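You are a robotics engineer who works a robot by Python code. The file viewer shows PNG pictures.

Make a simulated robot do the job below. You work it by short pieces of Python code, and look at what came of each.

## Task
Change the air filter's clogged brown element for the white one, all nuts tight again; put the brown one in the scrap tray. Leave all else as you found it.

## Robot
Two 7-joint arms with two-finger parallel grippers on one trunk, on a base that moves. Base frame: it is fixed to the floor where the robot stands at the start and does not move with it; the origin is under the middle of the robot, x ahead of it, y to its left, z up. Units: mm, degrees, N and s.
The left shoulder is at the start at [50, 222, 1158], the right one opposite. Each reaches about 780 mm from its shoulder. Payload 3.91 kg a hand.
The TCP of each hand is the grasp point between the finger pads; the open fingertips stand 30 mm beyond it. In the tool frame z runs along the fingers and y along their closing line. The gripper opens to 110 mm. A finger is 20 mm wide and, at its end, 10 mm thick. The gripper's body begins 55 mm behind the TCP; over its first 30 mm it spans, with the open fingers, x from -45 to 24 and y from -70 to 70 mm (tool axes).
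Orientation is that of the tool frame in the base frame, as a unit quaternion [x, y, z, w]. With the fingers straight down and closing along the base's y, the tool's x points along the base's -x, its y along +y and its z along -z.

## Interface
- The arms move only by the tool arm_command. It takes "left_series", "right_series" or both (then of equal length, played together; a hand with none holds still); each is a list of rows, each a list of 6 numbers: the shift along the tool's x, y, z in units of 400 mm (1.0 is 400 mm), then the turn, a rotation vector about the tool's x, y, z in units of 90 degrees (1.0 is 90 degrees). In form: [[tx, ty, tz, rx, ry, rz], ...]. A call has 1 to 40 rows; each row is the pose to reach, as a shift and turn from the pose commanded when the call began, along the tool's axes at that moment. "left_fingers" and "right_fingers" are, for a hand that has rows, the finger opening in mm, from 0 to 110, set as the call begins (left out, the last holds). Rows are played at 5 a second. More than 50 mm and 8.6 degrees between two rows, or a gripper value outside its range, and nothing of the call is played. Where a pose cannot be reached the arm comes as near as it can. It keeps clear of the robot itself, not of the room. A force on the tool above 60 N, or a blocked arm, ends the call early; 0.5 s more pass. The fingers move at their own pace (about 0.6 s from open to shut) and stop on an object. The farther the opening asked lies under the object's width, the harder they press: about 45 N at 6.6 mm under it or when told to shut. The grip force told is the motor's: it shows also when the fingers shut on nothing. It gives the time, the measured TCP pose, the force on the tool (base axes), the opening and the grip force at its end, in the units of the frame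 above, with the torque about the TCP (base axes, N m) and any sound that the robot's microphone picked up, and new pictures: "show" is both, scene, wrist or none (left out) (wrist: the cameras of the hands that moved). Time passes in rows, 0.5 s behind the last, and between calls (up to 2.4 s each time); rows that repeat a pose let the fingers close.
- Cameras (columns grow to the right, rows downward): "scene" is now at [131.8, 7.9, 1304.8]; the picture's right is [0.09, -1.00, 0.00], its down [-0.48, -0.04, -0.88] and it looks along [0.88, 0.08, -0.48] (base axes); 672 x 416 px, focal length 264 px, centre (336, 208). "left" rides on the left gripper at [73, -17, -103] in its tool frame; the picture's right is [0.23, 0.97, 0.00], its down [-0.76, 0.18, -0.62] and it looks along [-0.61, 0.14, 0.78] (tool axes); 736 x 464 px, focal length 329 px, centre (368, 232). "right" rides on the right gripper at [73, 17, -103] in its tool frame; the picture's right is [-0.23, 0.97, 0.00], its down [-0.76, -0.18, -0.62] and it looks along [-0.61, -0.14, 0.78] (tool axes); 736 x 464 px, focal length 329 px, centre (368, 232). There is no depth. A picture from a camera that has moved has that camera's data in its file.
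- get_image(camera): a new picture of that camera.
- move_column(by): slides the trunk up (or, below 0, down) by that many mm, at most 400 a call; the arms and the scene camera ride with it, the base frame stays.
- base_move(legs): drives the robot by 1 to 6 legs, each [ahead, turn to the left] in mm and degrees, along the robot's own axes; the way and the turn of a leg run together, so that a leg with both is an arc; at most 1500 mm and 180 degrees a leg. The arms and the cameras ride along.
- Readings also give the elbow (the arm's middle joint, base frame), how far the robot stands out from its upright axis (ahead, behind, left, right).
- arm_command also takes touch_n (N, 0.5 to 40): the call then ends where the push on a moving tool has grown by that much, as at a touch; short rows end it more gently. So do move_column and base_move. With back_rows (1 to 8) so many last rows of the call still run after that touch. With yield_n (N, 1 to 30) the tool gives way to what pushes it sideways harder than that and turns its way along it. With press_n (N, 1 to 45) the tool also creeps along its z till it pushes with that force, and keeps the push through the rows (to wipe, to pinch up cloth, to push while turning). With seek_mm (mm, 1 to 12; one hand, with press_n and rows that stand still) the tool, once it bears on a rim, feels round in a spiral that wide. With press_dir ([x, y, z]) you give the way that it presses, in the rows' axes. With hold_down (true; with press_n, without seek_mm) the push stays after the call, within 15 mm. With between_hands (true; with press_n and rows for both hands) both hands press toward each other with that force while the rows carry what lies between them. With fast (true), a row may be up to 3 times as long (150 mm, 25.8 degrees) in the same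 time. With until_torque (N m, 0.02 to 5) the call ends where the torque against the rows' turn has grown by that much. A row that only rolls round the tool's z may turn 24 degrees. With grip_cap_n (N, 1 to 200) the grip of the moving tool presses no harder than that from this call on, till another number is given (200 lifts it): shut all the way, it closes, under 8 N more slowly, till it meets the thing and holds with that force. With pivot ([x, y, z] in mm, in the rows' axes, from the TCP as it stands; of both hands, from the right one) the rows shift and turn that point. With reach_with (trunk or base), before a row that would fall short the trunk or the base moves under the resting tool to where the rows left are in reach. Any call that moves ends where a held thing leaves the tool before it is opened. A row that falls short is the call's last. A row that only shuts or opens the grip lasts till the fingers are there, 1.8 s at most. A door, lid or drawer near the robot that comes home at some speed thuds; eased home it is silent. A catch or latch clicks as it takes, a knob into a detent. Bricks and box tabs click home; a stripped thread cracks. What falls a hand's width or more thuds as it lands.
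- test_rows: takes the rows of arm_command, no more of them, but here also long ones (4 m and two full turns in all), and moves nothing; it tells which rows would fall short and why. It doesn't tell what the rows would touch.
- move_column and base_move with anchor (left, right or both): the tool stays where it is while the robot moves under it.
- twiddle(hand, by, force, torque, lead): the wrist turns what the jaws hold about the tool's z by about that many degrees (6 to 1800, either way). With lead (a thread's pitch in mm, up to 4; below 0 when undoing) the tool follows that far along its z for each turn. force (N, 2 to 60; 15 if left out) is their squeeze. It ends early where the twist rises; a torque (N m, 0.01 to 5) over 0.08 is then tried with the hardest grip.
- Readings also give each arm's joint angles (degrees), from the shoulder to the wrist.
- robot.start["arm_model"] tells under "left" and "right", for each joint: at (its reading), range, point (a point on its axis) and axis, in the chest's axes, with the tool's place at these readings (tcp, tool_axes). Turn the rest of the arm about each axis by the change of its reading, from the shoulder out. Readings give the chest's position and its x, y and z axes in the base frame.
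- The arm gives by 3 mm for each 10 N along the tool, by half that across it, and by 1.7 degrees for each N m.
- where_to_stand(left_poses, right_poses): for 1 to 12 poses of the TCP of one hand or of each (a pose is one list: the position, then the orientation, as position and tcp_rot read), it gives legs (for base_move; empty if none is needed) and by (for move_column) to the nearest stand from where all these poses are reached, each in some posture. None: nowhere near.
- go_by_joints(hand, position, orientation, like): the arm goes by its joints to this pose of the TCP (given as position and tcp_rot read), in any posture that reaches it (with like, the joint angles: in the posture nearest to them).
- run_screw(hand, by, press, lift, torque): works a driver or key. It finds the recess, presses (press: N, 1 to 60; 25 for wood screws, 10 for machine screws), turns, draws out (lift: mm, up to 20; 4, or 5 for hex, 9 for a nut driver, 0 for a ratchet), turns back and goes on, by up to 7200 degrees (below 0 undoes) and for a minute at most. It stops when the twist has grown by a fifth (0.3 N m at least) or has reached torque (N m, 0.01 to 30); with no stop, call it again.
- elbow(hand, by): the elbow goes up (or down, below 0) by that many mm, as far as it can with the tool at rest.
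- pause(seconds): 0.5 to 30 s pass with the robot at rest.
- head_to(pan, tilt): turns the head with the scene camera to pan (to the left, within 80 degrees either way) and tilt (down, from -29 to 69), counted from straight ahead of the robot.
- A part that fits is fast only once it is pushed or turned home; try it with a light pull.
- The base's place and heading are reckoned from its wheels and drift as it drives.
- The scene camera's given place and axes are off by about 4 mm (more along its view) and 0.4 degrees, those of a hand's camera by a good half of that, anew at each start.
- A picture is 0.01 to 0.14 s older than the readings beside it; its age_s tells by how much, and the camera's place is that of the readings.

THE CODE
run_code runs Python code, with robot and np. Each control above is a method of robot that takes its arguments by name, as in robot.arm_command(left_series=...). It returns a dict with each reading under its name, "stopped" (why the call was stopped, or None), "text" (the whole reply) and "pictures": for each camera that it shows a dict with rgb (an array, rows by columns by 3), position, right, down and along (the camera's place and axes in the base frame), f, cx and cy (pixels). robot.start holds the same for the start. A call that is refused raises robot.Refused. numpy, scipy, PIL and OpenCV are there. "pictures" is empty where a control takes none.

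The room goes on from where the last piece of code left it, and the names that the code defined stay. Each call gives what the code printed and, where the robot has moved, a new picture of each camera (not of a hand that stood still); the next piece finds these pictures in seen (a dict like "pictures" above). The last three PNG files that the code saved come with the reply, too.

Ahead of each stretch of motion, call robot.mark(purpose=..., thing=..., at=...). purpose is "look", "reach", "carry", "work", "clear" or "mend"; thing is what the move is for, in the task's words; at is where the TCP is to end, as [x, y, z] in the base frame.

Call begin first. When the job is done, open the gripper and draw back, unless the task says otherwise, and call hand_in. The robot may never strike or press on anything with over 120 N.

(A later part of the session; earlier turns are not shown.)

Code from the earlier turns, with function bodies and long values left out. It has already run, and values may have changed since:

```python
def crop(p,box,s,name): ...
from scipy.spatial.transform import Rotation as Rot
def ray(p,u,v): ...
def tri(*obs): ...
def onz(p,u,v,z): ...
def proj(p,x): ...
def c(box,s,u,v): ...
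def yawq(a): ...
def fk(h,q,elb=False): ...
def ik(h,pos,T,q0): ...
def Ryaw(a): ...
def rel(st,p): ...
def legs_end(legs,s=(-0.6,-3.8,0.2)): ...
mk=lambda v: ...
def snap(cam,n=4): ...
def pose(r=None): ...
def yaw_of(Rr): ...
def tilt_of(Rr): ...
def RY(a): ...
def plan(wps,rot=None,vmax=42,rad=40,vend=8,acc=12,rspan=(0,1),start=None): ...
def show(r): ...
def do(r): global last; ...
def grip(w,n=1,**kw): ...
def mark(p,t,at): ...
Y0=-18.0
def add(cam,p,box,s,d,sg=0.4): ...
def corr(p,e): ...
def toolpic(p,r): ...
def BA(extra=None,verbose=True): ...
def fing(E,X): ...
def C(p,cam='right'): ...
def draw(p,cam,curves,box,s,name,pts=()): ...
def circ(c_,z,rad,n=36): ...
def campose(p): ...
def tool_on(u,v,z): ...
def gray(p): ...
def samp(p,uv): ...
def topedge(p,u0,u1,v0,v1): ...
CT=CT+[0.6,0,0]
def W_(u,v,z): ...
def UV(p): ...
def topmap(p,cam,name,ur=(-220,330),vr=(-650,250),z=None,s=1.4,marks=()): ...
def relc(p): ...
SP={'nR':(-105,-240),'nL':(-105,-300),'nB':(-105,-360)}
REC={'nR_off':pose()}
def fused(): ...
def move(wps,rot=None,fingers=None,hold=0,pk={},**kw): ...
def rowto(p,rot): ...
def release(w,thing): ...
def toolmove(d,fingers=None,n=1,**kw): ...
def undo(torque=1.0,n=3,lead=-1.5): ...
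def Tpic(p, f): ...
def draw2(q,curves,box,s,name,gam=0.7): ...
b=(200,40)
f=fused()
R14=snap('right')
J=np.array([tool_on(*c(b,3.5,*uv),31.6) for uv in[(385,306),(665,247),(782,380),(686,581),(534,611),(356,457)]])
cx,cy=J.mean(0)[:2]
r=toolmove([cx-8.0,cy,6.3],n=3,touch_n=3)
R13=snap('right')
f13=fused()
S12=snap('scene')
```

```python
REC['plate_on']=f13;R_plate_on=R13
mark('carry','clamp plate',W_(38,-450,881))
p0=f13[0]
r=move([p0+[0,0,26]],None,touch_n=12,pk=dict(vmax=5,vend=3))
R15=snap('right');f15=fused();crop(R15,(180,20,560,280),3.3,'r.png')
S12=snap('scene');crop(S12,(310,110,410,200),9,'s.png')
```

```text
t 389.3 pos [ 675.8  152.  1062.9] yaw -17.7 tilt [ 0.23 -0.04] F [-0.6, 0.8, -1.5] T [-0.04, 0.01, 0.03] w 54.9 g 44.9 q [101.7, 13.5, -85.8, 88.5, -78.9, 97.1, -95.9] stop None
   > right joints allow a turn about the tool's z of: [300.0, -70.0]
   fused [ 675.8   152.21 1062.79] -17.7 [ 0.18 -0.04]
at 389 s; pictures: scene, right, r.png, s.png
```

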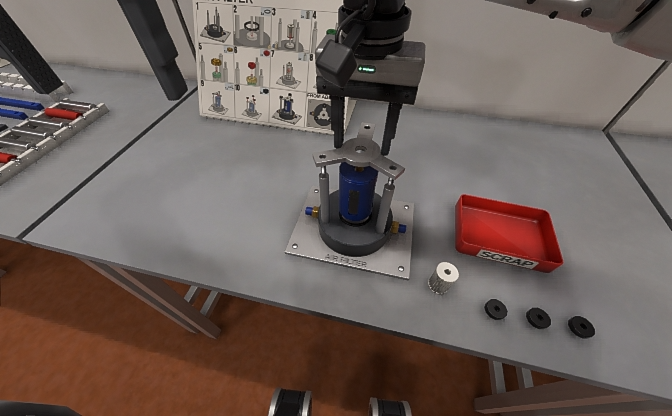

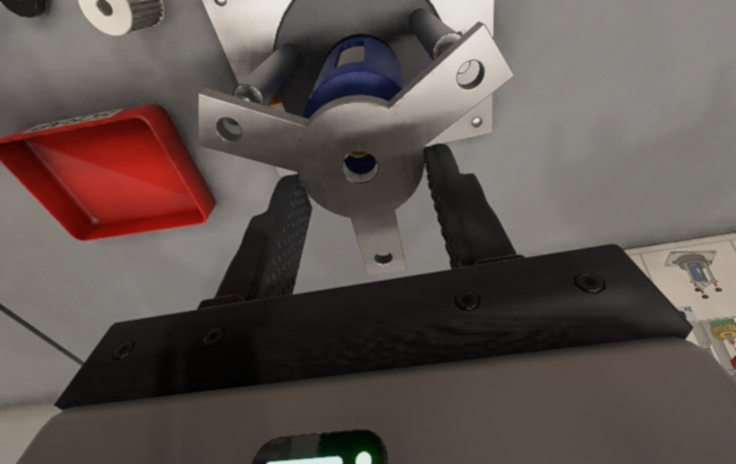

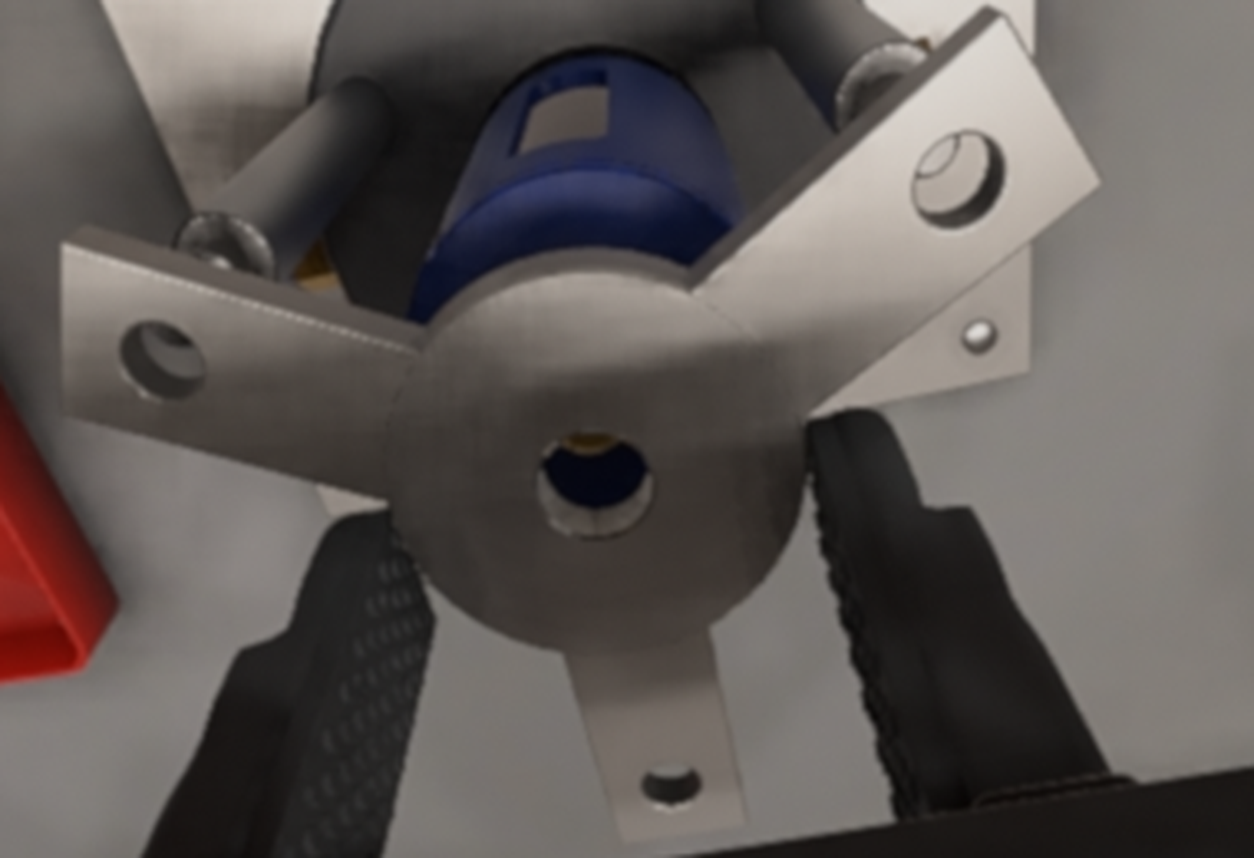

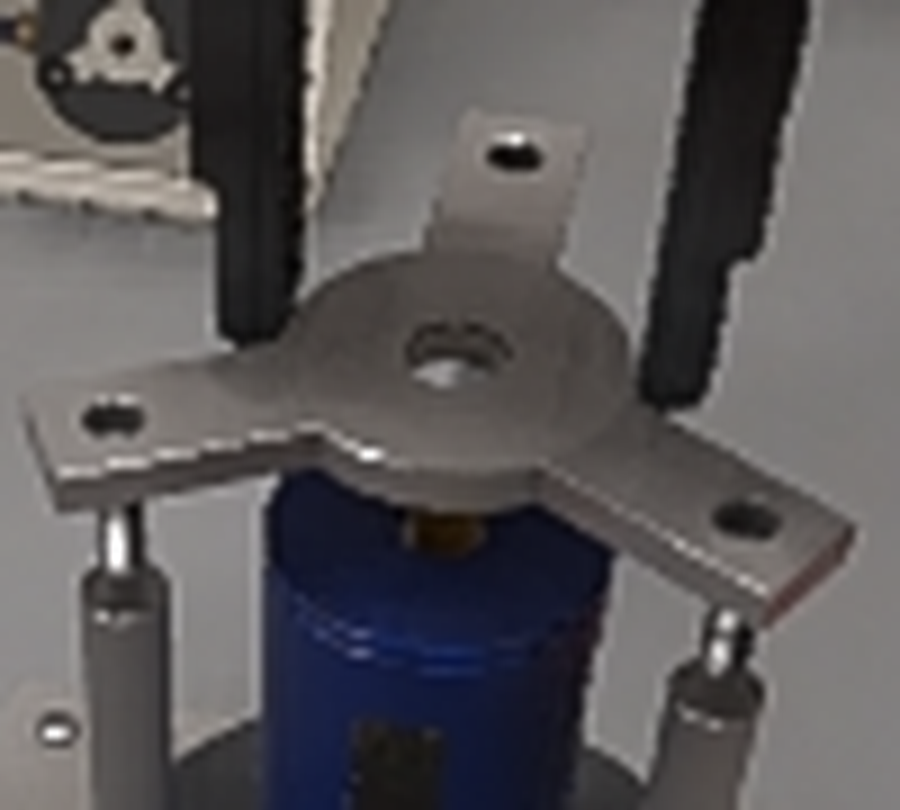

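```python
REC['plate_hover']=f15;R_plate_hover=R15
SP['plate']=(35,-445)
p0=f15[0]
wps=[[p0[0],p0[1],1085],W_(20,-200,1070),W_(*SP['plate'],980),W_(*SP['plate'],889)];pk=dict(rad=[15,80,60])
print(robot.test_rows(right_series=plan(wps,Y0,**pk))['text'])
move(wps,Y0,pk=pk)
r=move([W_(*SP['plate'],875)],Y0,touch_n=3,pk=dict(vmax=2,vend=2))
R16=snap('right');f16=fused();crop(R16,(180,20,560,280),3.3,'r.png')
```

```text
every row is in reach
t 393.2 pos [ 556.6 -278.1  888.9] yaw -18.2 tilt [0. 0.] F [-0.8, 0.0, -1.6] T [-0.01, -0.01, -0.01] w 54.9 g 45.1 q [80.4, 82.1, -94.0, 100.0, -93.7, 77.1, -153.2] stop None
   > right joints allow a turn about the tool's z of: [320.0, -10.0]
   fused [ 555.97 -278.8   888.82] -18.2 [-0.08 -0.03]
t 394.8 pos [ 559.  -280.4  884.1] yaw -18.2 tilt [-0.1   0.13] F [0.0, 0.4, 0.8] T [0.0, 0.06, 0.02] w 54.9 g 44.8 q [79.8, 81.3, -94.2, 98.9, -93.8, 76.3, -153.4] stop stopped in row 6 (right hand): the force on the tool changed by as much as was asked; the commanded pose now lies on the row's line, as far along as the tool got
   > right joints allow a turn about the tool's z of: [320.0, -10.0]
   > stopped in row 6 (right hand): the force on the tool changed by as much as was asked; the commanded pose now lies on the row's line, as far along as the tool got
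   fused [ 558.74 -280.76  883.76] -18.2 [-0.13  0.07]
at 395 s; pictures: scene, right, r.png
```

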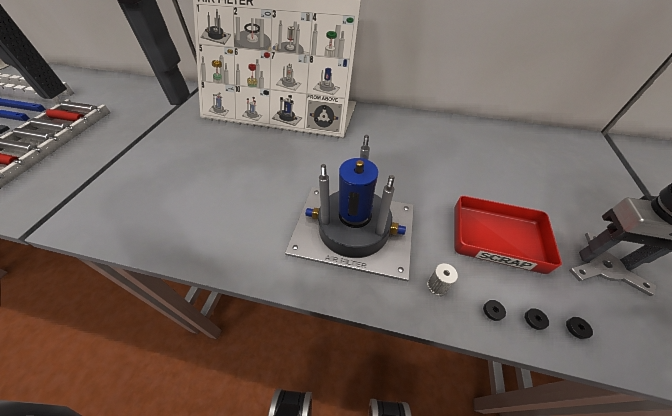

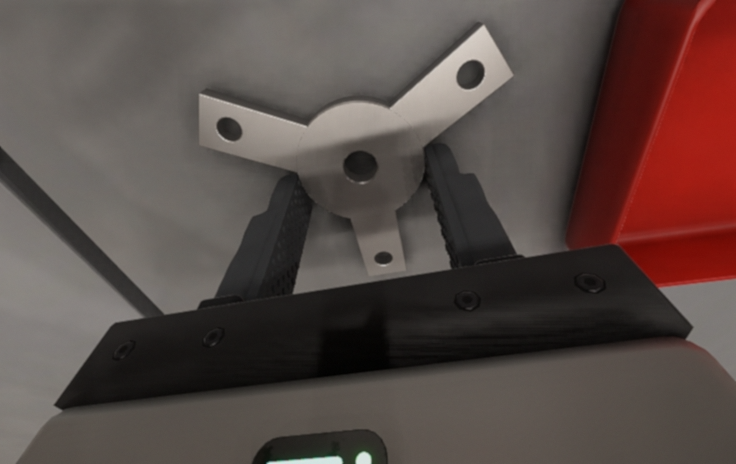

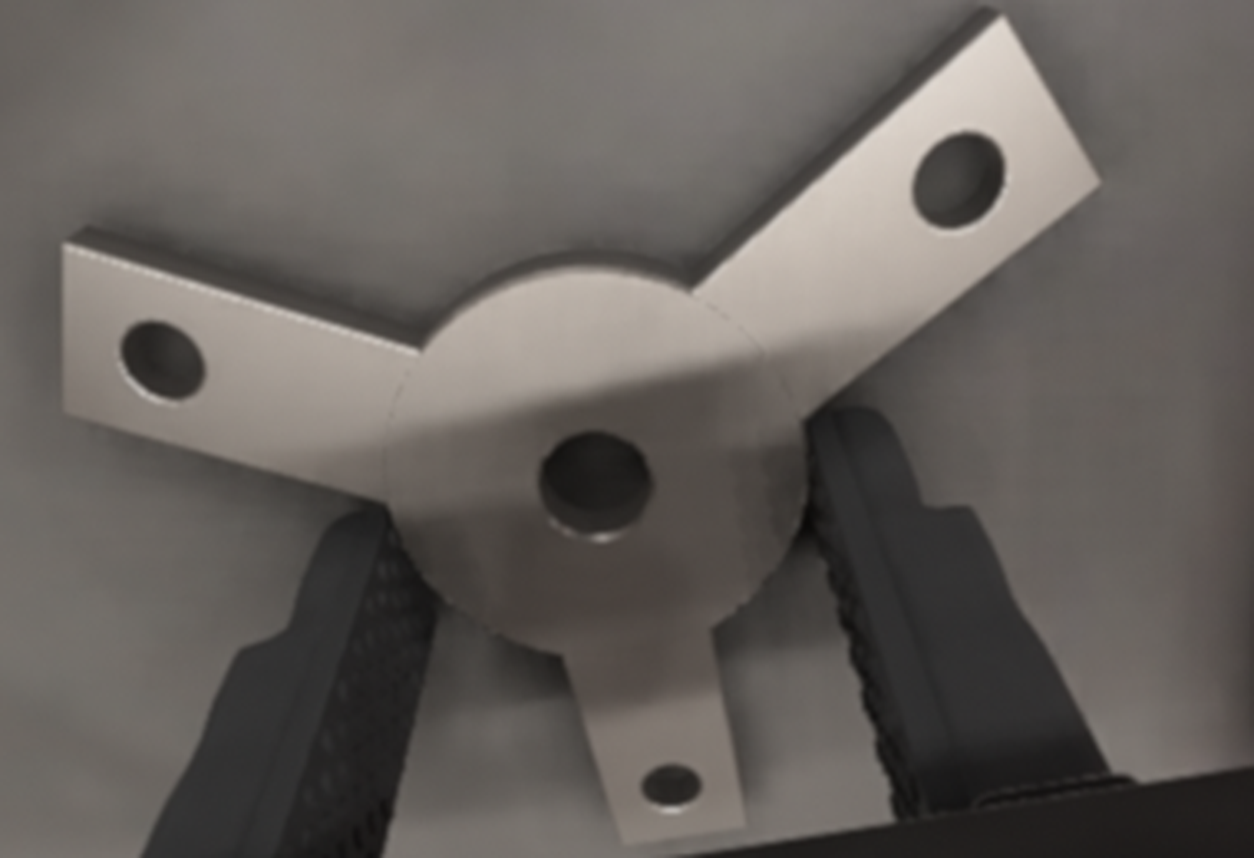

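```python
REC['plate_put']=f16;R_plate_put=R16
release(70,'clamp plate')
R_plate_rel=snap('right');REC['plate_rel']=fused()
p0=fused()[0]
mark('reach','blue guard',W_(0,0,1005))
move([[p0[0],p0[1],1090],W_(0,0,1090),W_(0,0,1050)],Y0,pk=dict(rad=[150,25]))
R17=snap('right');f17=fused();Q=Tpic(R17,f17)
draw2(Q,[circ(CT,1004,27.5,60),circ(CT,1020,5,20),circ(CT,897,27.5,60)],(220,0,520,250),4,'r.png')
S12=snap('scene');draw(S12,'scene',[circ(CT,1004,27.5,60),circ(CT,1020,5,20),circ(CT,897,27.5,60),circ(CT,887,66,60)],(300,125,420,265),7,'s.png')
```

```text
t 395.3 pos [ 559.  -280.4  884.1] yaw -18.2 tilt [-0.1   0.13] F [0.0, 0.6, -0.1] T [-0.01, 0.0, -0.02] w 70.1 g 0.1 q [79.8, 81.3, -94.2, 98.9, -93.8, 76.3, -153.4] stop None
   > right joints allow a turn about the tool's z of: [320.0, -10.0]
t 399.5 pos [ 668.6  154.9 1050.2] yaw -17.8 tilt [0.02 0.11] F [-0.1, -0.1, -0.2] T [-0.01, 0.01, 0.01] w 70.1 g 0.0 q [98.0, 14.0, -84.4, 91.5, -81.9, 97.2, -93.5] stop None
   > right joints allow a turn about the tool's z of: [270.0, -70.0]
   fused [ 668.03  154.95 1050.13] -17.9 [-0.04  0.08]
at 400 s; pictures: scene, right, r.png, s.png
```

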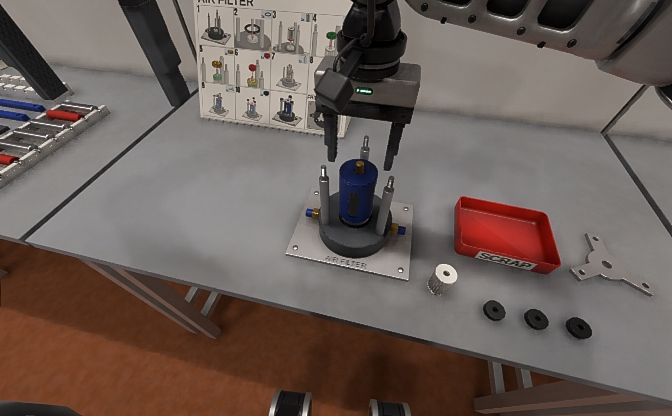

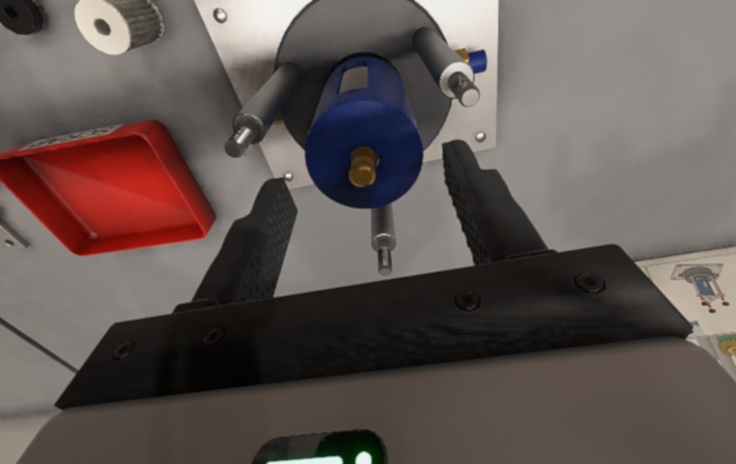

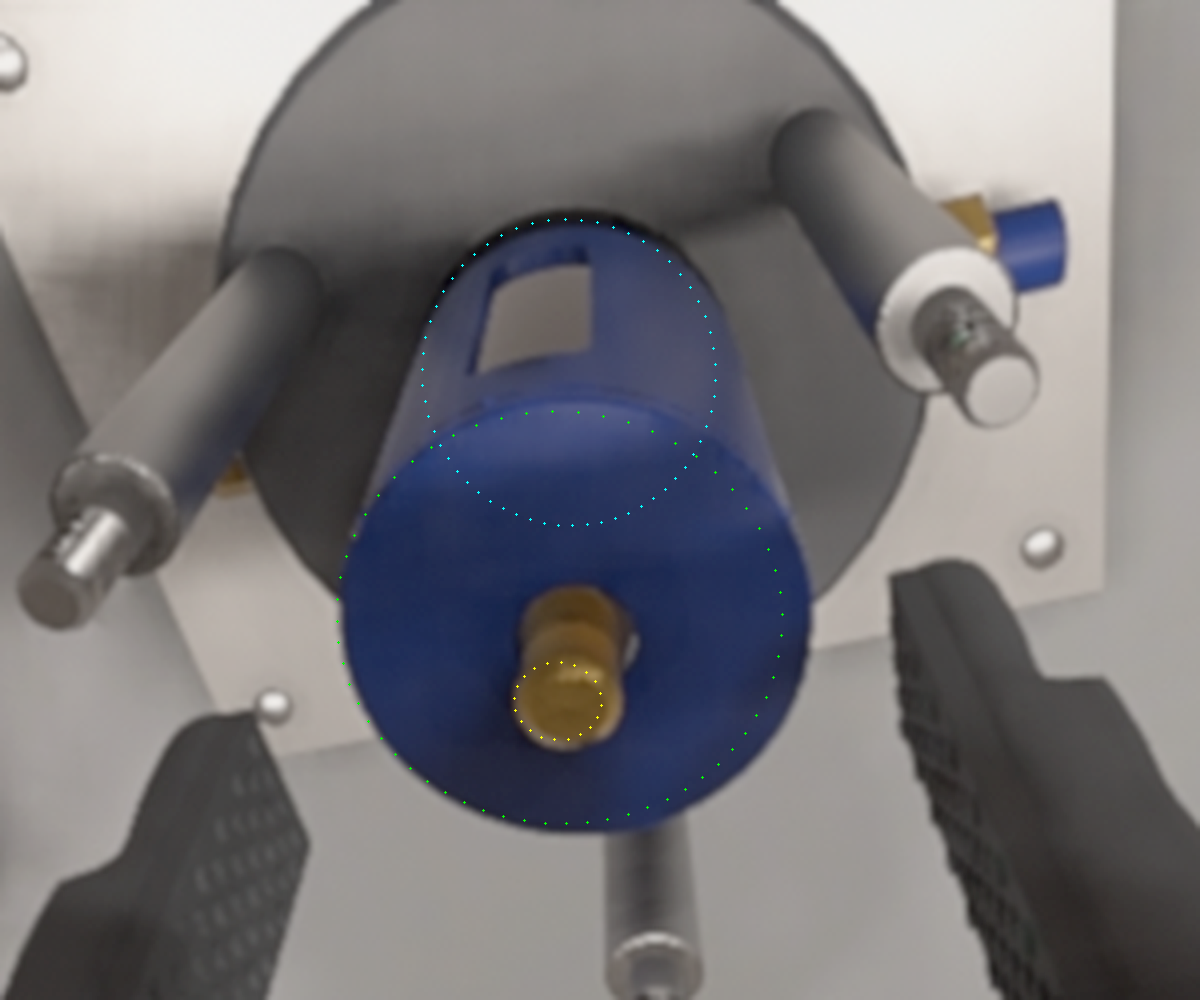

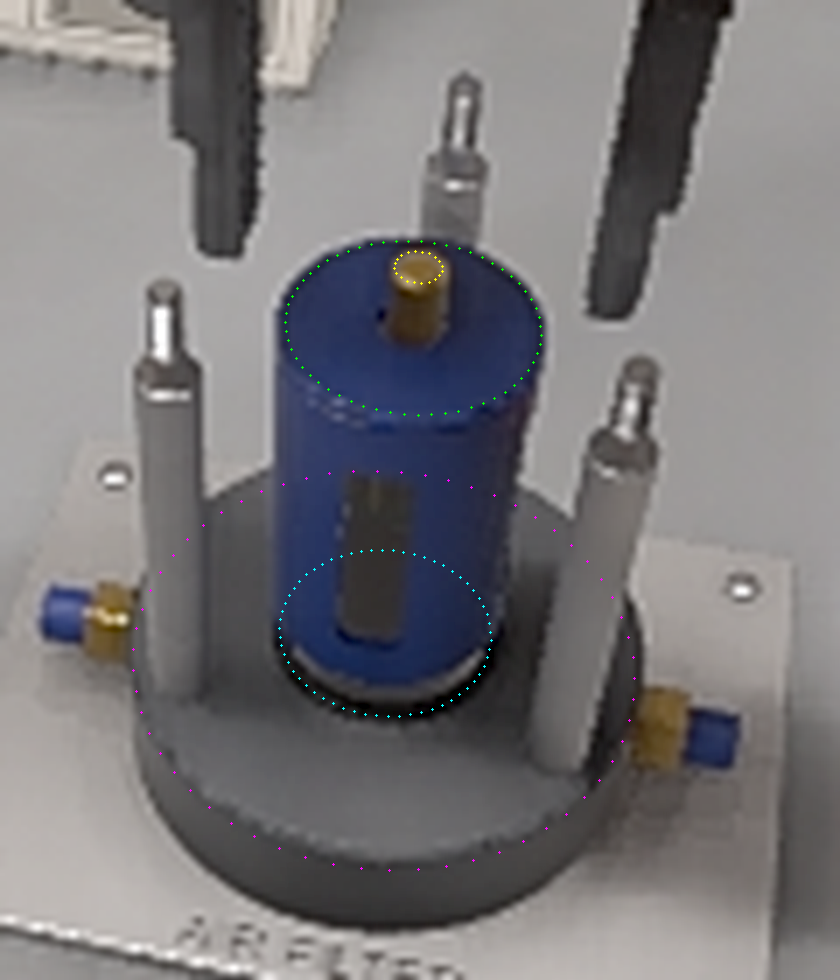

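```python
r=move([W_(0,1.2,1002)],Y0,fingers=74,pk=dict(vmax=14,vend=3,acc=4))
R18=snap('right');f18=fused();Q=Tpic(R18,f18);print(UV(f18[0]))
draw2(Q,[circ(W_(0,1.4,0),1004,28.7,60),circ(CT,1020,5,20)],(220,40,520,290),4,'r.png')
```

```text
t 401.2 pos [ 661.6  153.2 1002.7] yaw -17.7 tilt [0.02 0.11] F [0.5, 0.6, -0.4] T [-0.01, -0.01, 0.01] w 74.3 g 0.2 q [93.4, 15.2, -87.7, 94.8, -86.4, 92.9, -92.2] stop None
   > right joints allow a turn about the tool's z of: [300.0, -80.0]
   fused [ 661.53  153.   1002.3 ] -17.8 [-0.07  0.09]
[-2.93 -1.9 ]
at 401 s; pictures: scene, right, r.png
```

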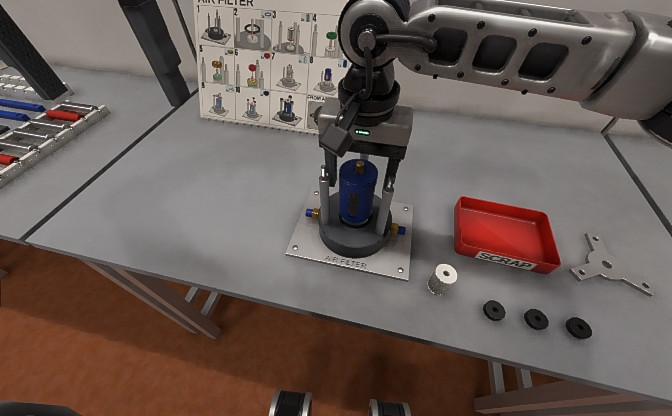

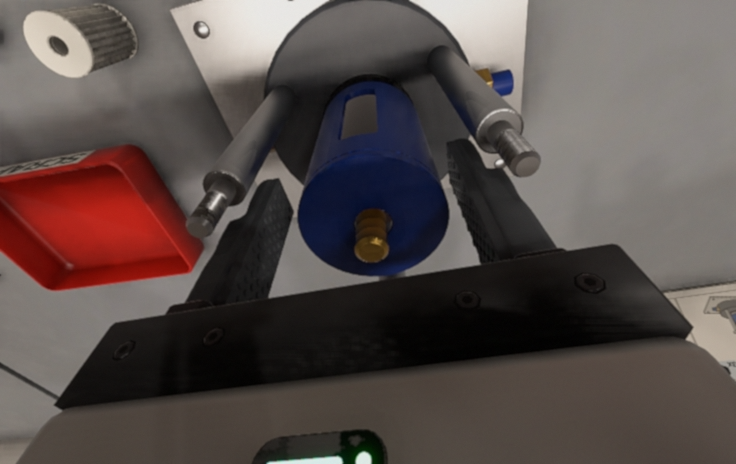

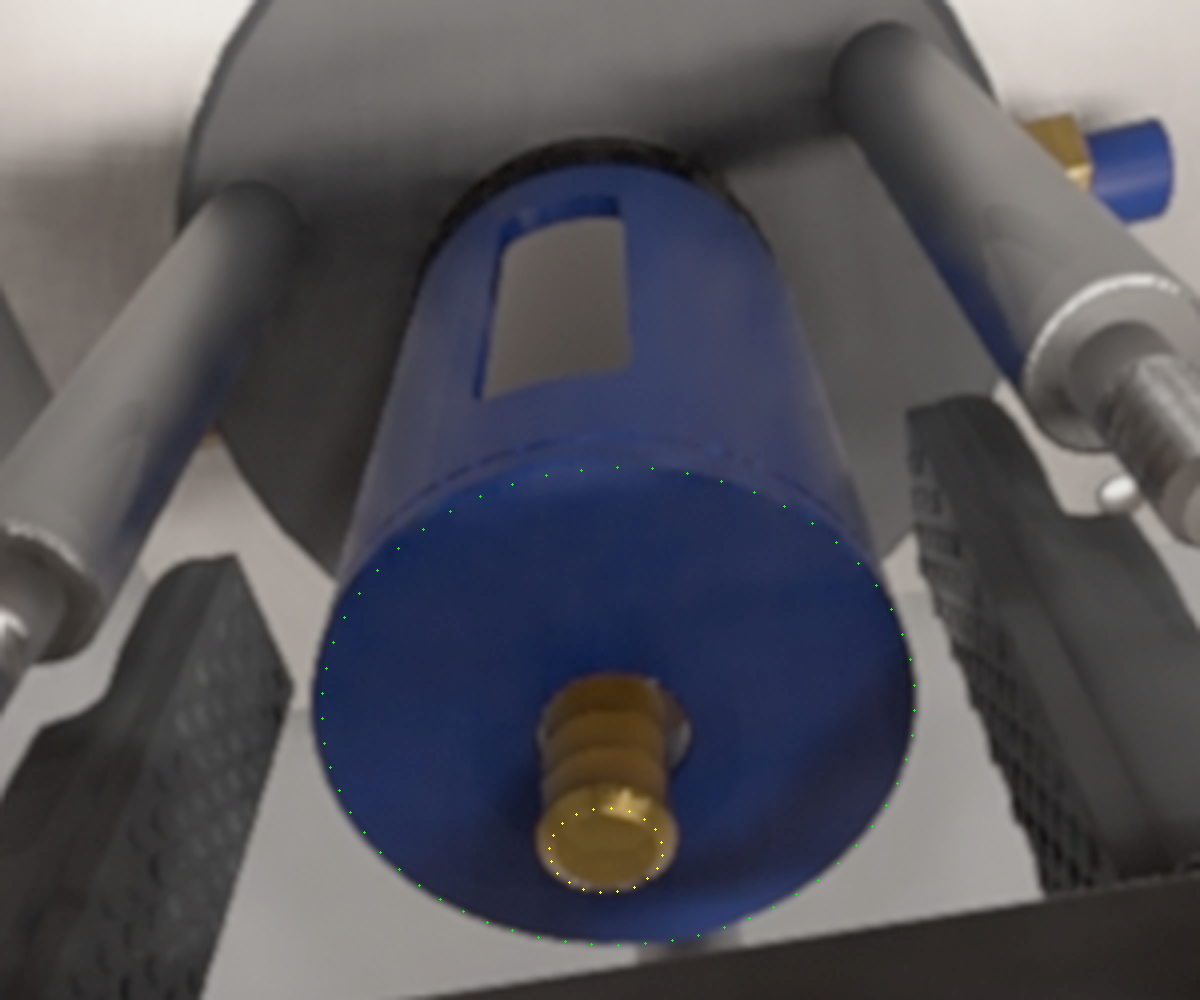

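```python
CMD=list(fused())
def apply_rows(rows,r):
    global CMD
    p0,R0=CMD;f=fused()
    if not r['stopped']:
        w=np.array(rows[-1]);CMD=[p0+R0.apply(w[:3]*400),R0*Rot.from_rotvec(np.radians(w[3:]*90))]
    else:
        W=np.vstack([np.zeros(6),rows]);t=np.linspace(0,len(rows),400)
        Wi=np.array([np.interp(t,np.arange(len(W)),W[:,k]) for k in range(6)]).T
        Pp=p0+R0.apply(Wi[:,:3]*400);i=np.argmin(np.linalg.norm(Pp-f[0],axis=1))
        CMD=[Pp[i],R0*Rot.from_rotvec(np.radians(Wi[i,3:]*90))]
    print('   fused',f[0],'uv',UV(f[0]),'yaw %.2f'%yaw_of(f[1]),tilt_of(f[1]),'| fused-cmd',f[0]-CMD[0],'%.2f'%(yaw_of(f[1])-yaw_of(CMD[1])))
def sync(k=1.0):
    f=fused();CMD[0]=CMD[0]+k*(f[0]-CMD[0]);CMD[1]=CMD[1]*Rot.from_rotvec(k*(CMD[1].inv()*f[1]).as_rotvec())
def run(rows,fingers=None,**kw):
    if fingers is not None: kw['right_fingers']=fingers
    r=do(robot.arm_command(right_series=rows,**kw));apply_rows(rows,r);return r
def move(wps,rot=None,fingers=None,hold=0,pk={},**kw):
    rows=plan(wps,rot,start=tuple(CMD),**pk);rows+=[rows[-1]]*hold
    return run(rows,fingers,**kw)
def toolmove(d,fingers=None,n=1,rz=0.0,**kw):
    return run([[float(x)*(i+1)/n/400 for x in d]+[0.,0.,rz*(i+1)/n/90] for i in range(n)],fingers,**kw)
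def show(r):
    p,Rr=pose(r)
    print('t',r['time'],'pos',p,'F',r['right_wrist_force'],'T',r['right_torque'],'w',r['right_grip_width'],'g',r['right_grasp_force'],'q7',r['right_joint angles'][6],'chest',r['chest position'])
    std=('time','left_','right_','trunk travel','robot x','stands out','chest','head pan','right joints allow')
    for l in r['text'].split('\n'):
        if not l.startswith(std) or 'mean force' in l and l.startswith('right'): print('   >',l)
move([W_(0,0.8,1002)],Y0,fingers=65,pk=dict(vmax=3,vend=2))
grip(45,grip_cap_n=20)
f19=fused();R19=snap('right');REC['guard_on']=f19;R_guard_on=R19
mark('carry','blue guard',W_(175,-330,950))
r=move([CMD[0]+[0,0,35]],None,touch_n=10,pk=dict(vmax=5,vend=3))
S12=snap('scene');crop(S12,(300,125,420,265),7,'s.png')
```

```text
t 401.9 pos [ 666.8  157.3 1002.7] F [-0.2, 0.0, 0.1] T [0.02, 0.02, 0.02] w 65.0 g 0.0 q7 -92.2 chest [256.5, 224.9, 1158.8]
   fused [ 665.81  156.45 1002.77] uv [0.08 2.7 ] yaw -18.39 [-0.07  0.07] | fused-cmd [0.67 1.78 0.77] -0.39
t 402.7 pos [ 666.7  157.2 1002.5] F [0.0, 0.2, 0.0] T [0.01, 0.01, -0.01] w 58.6 g 17.6 q7 -92.2 chest [256.5, 224.9, 1158.8]
   > right_mean force: [0.26, -0.44, 0.05]
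t 404.7 pos [ 665.8  156.1 1037.2] F [0.6, -0.7, 0.2] T [-0.01, 0.0, 0.01] w 58.6 g 17.5 q7 -92.3 chest [256.5, 224.9, 1158.8]
   fused [ 664.85  156.08 1037.37] uv [-0.73  2.06] yaw -18.47 [-0.17  0.04] | fused-cmd [-0.3   1.42  0.37] -0.47
at 405 s; pictures: scene, right, s.png
```

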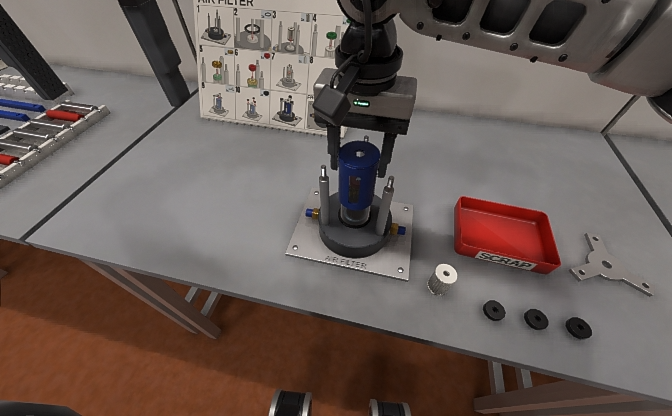

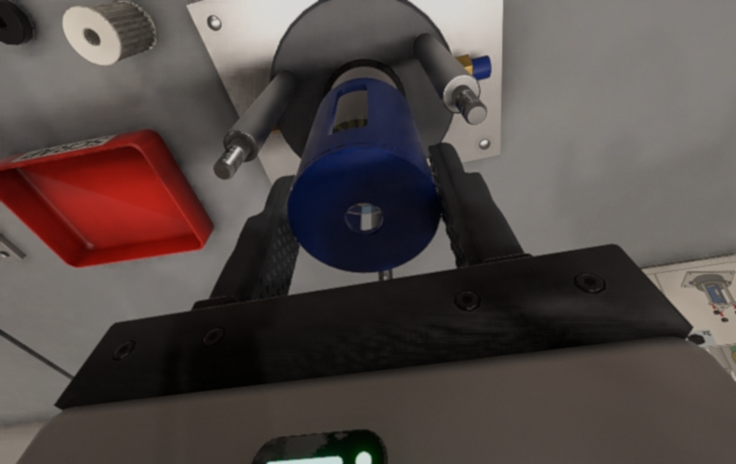

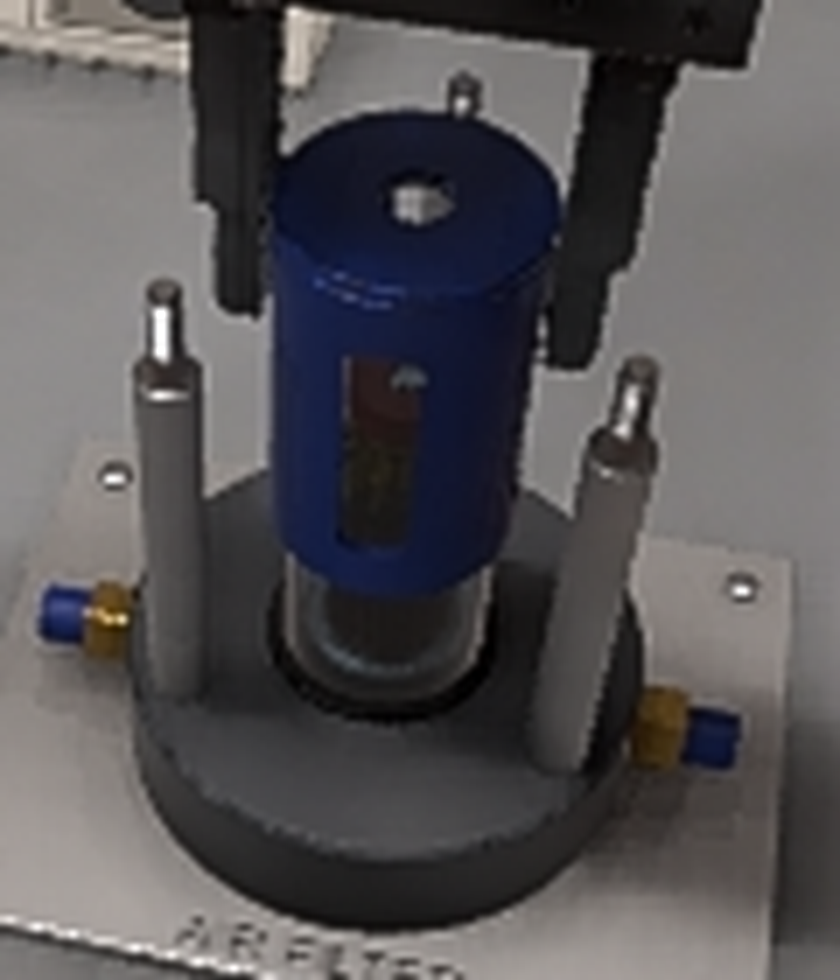

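```python
draw(S12,'scene',[circ(W_(0,1.5,0),z,28.7,60) for z in (935,940,945)],(320,170,400,240),10,'s.png')
SP['guard']=(175,-330);SP['bowl']=(175,-220)
p0=CMD[0].copy()
move([[p0[0],p0[1],1128]],None,pk=dict(vmax=16,vend=8,acc=6))
Rg=snap('right');fg=fused();Sg=snap('scene')
crop(Sg,(300,85,420,245),6,'s2.png')
```

```text
t 406.6 pos [ 666.8  158.1 1129.6] F [0.6, 0.1, -0.8] T [0.02, -0.01, 0.01] w 58.6 g 17.5 q7 -95.7 chest [257.5, 224.6, 1156.4]
   fused [ 666.95  157.53 1130.1 ] uv [0.82 4.08] yaw -18.40 [-0.08  0.1 ] | fused-cmd [1.8  2.87 2.1 ] -0.40
at 407 s; pictures: scene, right, s.png, s2.png
```

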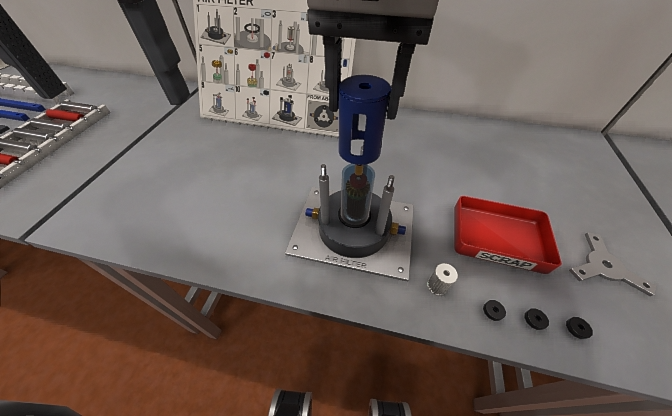

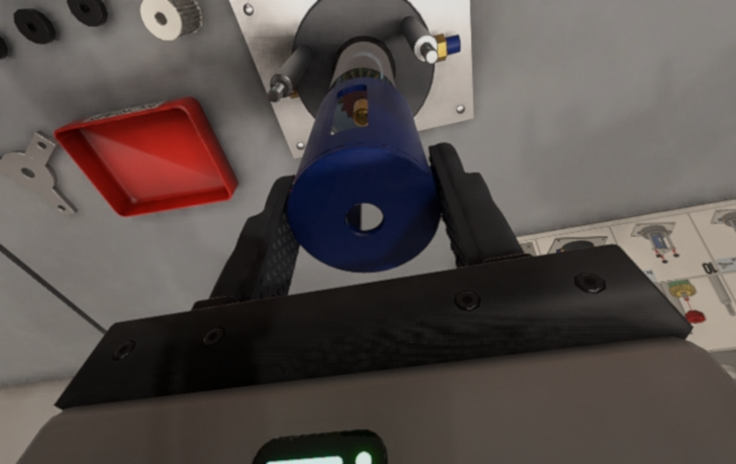

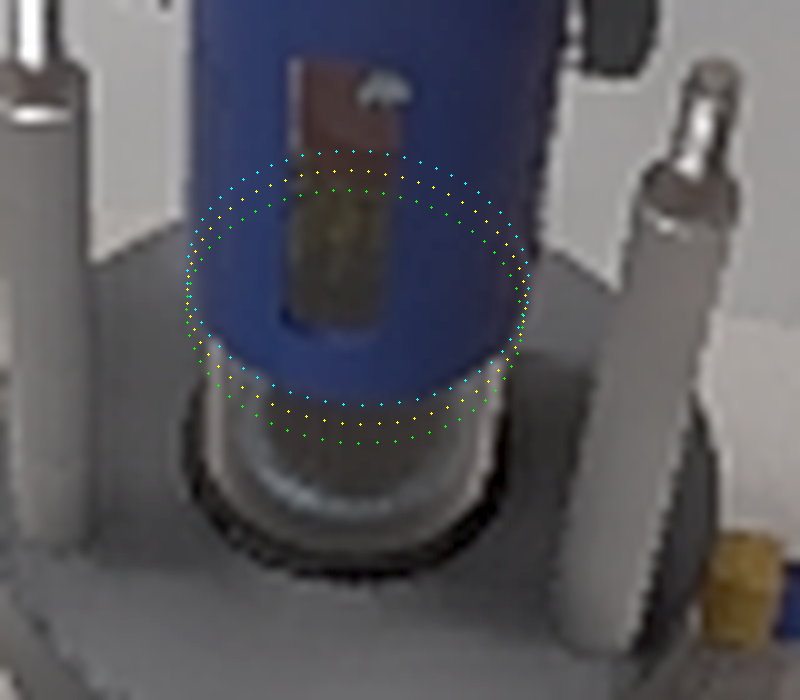

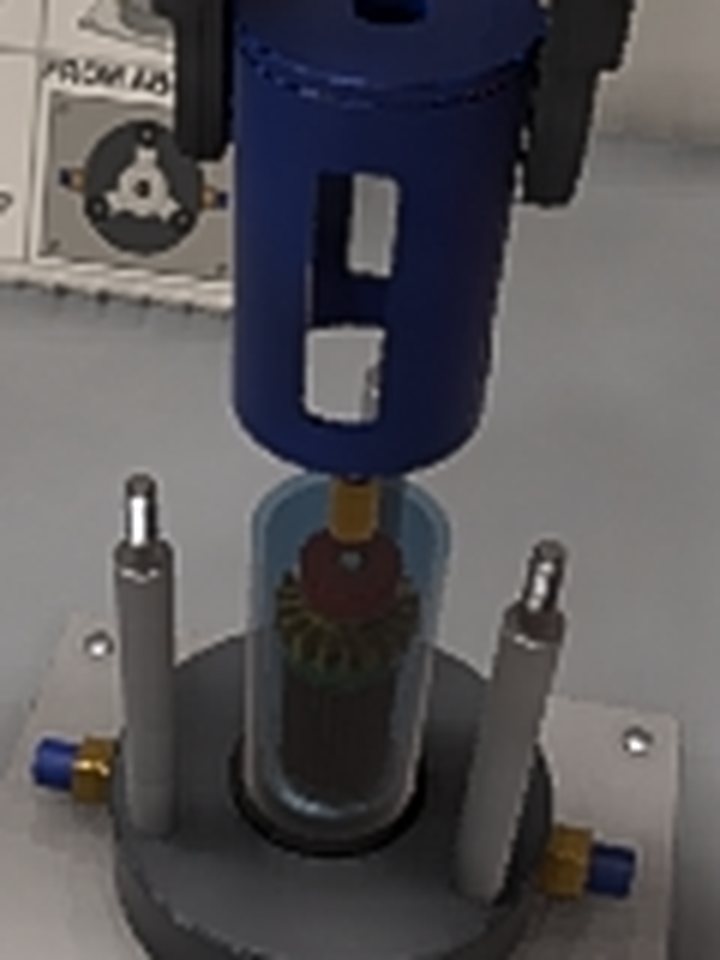

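```python
REC['guard_hover']=fg;R_guard_hover=Rg
wps=[W_(25,-50,1140),W_(*SP['guard'],1090),W_(*SP['guard'],953)];pk=dict(rad=[40,90])
assert 'every row' in robot.test_rows(right_series=plan(wps,Y0,start=tuple(CMD),**pk))['text']
move(wps,Y0,pk=pk)
r=move([W_(*SP['guard'],935)],Y0,touch_n=3,pk=dict(vmax=2,vend=2))
assert r['stopped']
REC['guard_put']=fused();R_guard_put=snap('right')
release(76,'blue guard')
R_guard_rel=snap('right');REC['guard_rel']=fused()
p0=CMD[0].copy()
mark('reach','clear bowl',W_(0,0,1000))
move([[p0[0],p0[1],1090],W_(0,0,1090),W_(0,0,1050)],Y0,fingers=72,pk=dict(rad=[80,25]))
R17=snap('right');f17=fused();Q=Tpic(R17,f17)
draw2(Q,[circ(CT,1000,24,60),circ(CT,1020,5,20),circ(CT,895,25,60)],(220,0,520,250),4,'r.png')
S12=snap('scene');draw(S12,'scene',[circ(CT,1000,24,60),circ(CT,1020,5,20),circ(CT,895,25,60)],(310,145,410,245),10,'s.png')
```

```text
t 410.1 pos [ 730.2 -214.1  952.4] F [0.0, -0.8, -0.2] T [0.02, 0.0, 0.01] w 58.6 g 18.0 q7 -151.8 chest [256.8, 225.1, 1157.6]
   fused [ 729.59 -214.69  952.54] uv [ 175.43 -330.56] yaw -18.44 [-0.1   0.02] | fused-cmd [ 0.23 -0.67 -0.46] -0.44
t 412.3 pos [ 730.8 -210.   939.8] F [0.4, 0.1, 0.8] T [0.01, -0.05, -0.02] w 58.5 g 18.0 q7 -151.3 chest [256.7, 225.2, 1157.6]
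   > stopped in row 9 (right hand): the force on the tool changed by as much as was asked; the commanded pose now lies on the row's line, as far along as the tool got
   fused [ 729.12 -210.84  940.09] uv [ 173.79 -327.04] yaw -18.39 [-0.07  0.05] | fused-cmd [-0.24  3.19 -0.01] -0.39
t 412.9 pos [ 730.7 -210.1  939.7] F [-0.9, 0.1, -0.5] T [0.03, -0.01, -0.02] w 75.5 g 0.0 q7 -151.3 chest [256.8, 225.1, 1157.6]
   > right_mean force: [0.1, 0.38, 0.25]
t 416.6 pos [ 664.9  155.6 1052.4] F [0.1, 0.0, -0.6] T [0.0, -0.01, 0.0] w 71.7 g 0.0 q7 -92.8 chest [257.6, 224.1, 1158.0]
   fused [ 664.01  156.41 1052.3 ] uv [-1.62  2.11] yaw -18.47 [-0.04  0.16] | fused-cmd [-0.89  2.51  2.3 ] -0.47
at 417 s; pictures: scene, right, r.png, s.png
```

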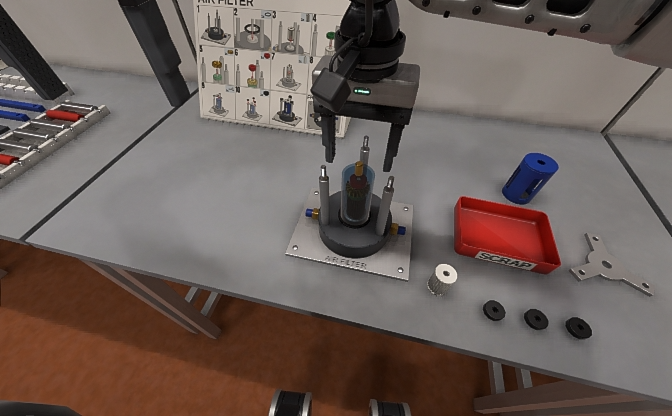

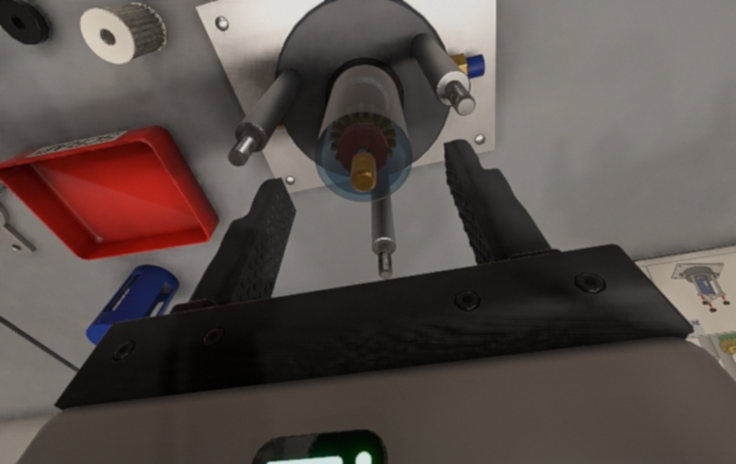

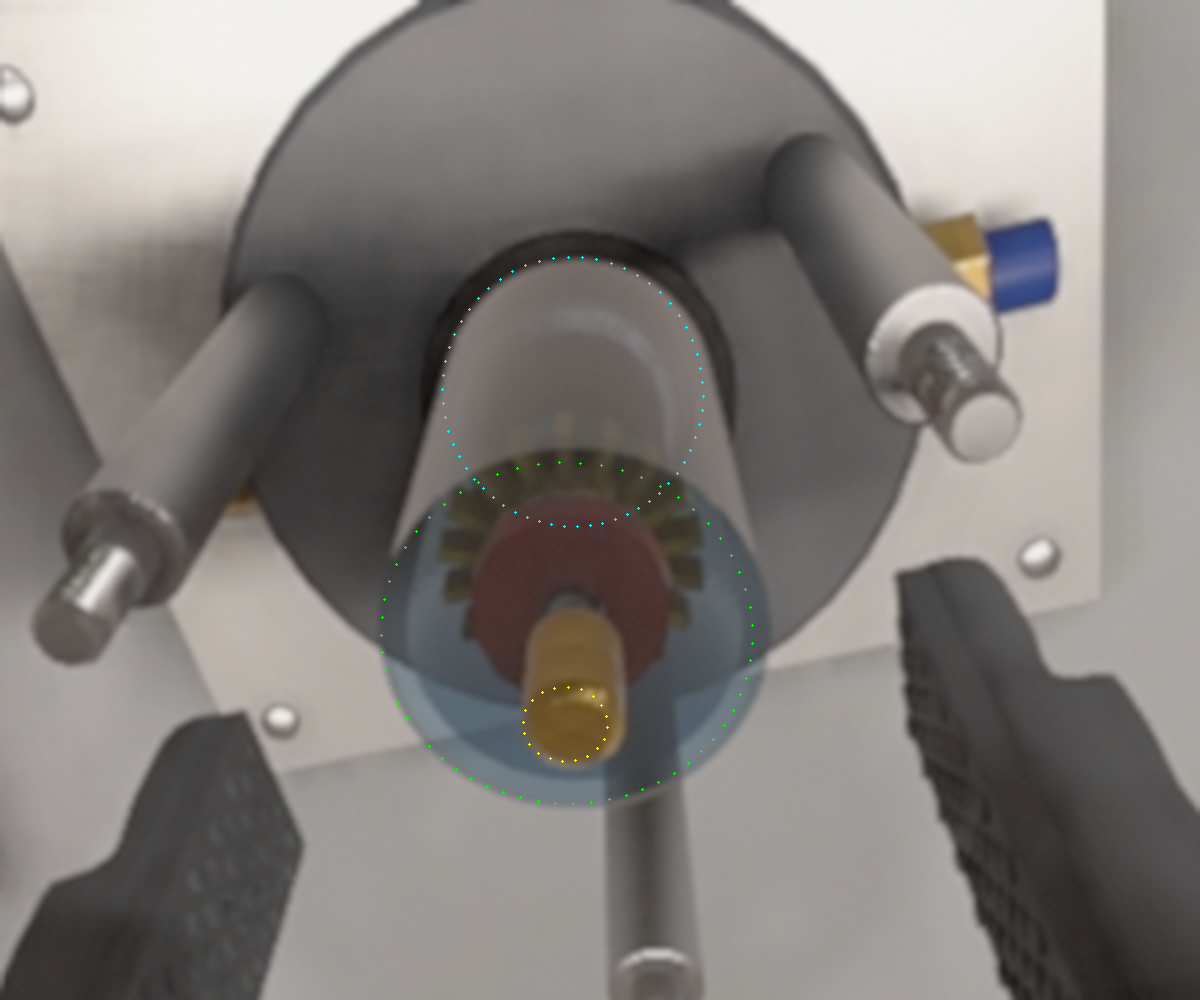

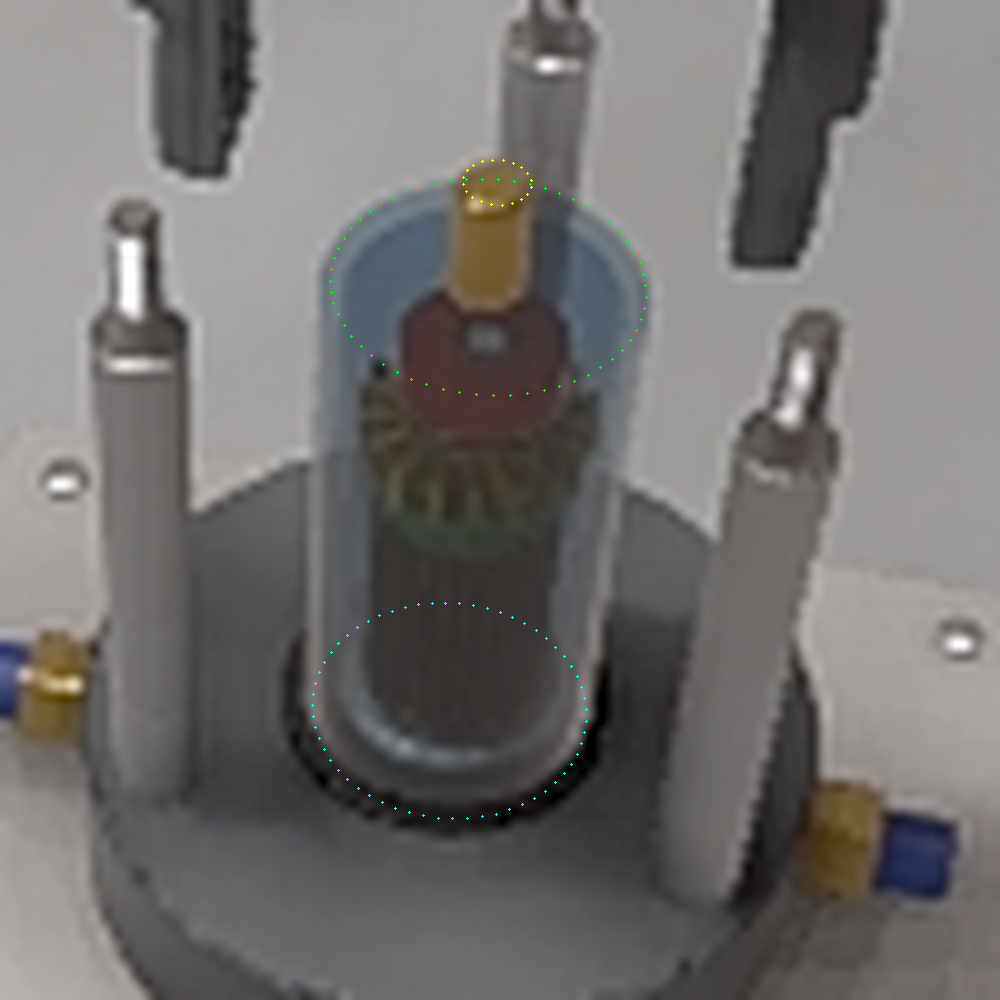

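```python
CMD[0]=CMD[0]+[0,1.8,0.7];CMD[1]=Rot.from_euler('z',-0.42,degrees=True)*CMD[1]
r=move([W_(-0.3,0.9,998)],Y0,fingers=60,pk=dict(vmax=12,vend=3,acc=3))
R18=snap('right');f18=fused();Q=Tpic(R18,f18)
draw2(Q,[circ(W_(-0.3,0.9,0),1000.5,25,60),circ(W_(-0.3,0.9,0),1020,5,20)],(220,40,520,290),4,'r.png')
```

```text
t 418.5 pos [667.1 154.3 995.8] F [-0.5, -0.6, 0.1] T [0.05, -0.03, -0.01] w 59.6 g 0.1 q7 -93.0 chest [257.7, 224.2, 1157.6]
   fused [666.32 154.13 996.04] uv [1.28 0.66] yaw -18.05 [0.05 0.17] | fused-cmd [ 1.43 -0.72 -1.96] -0.05
at 418 s; pictures: scene, right, r.png
```

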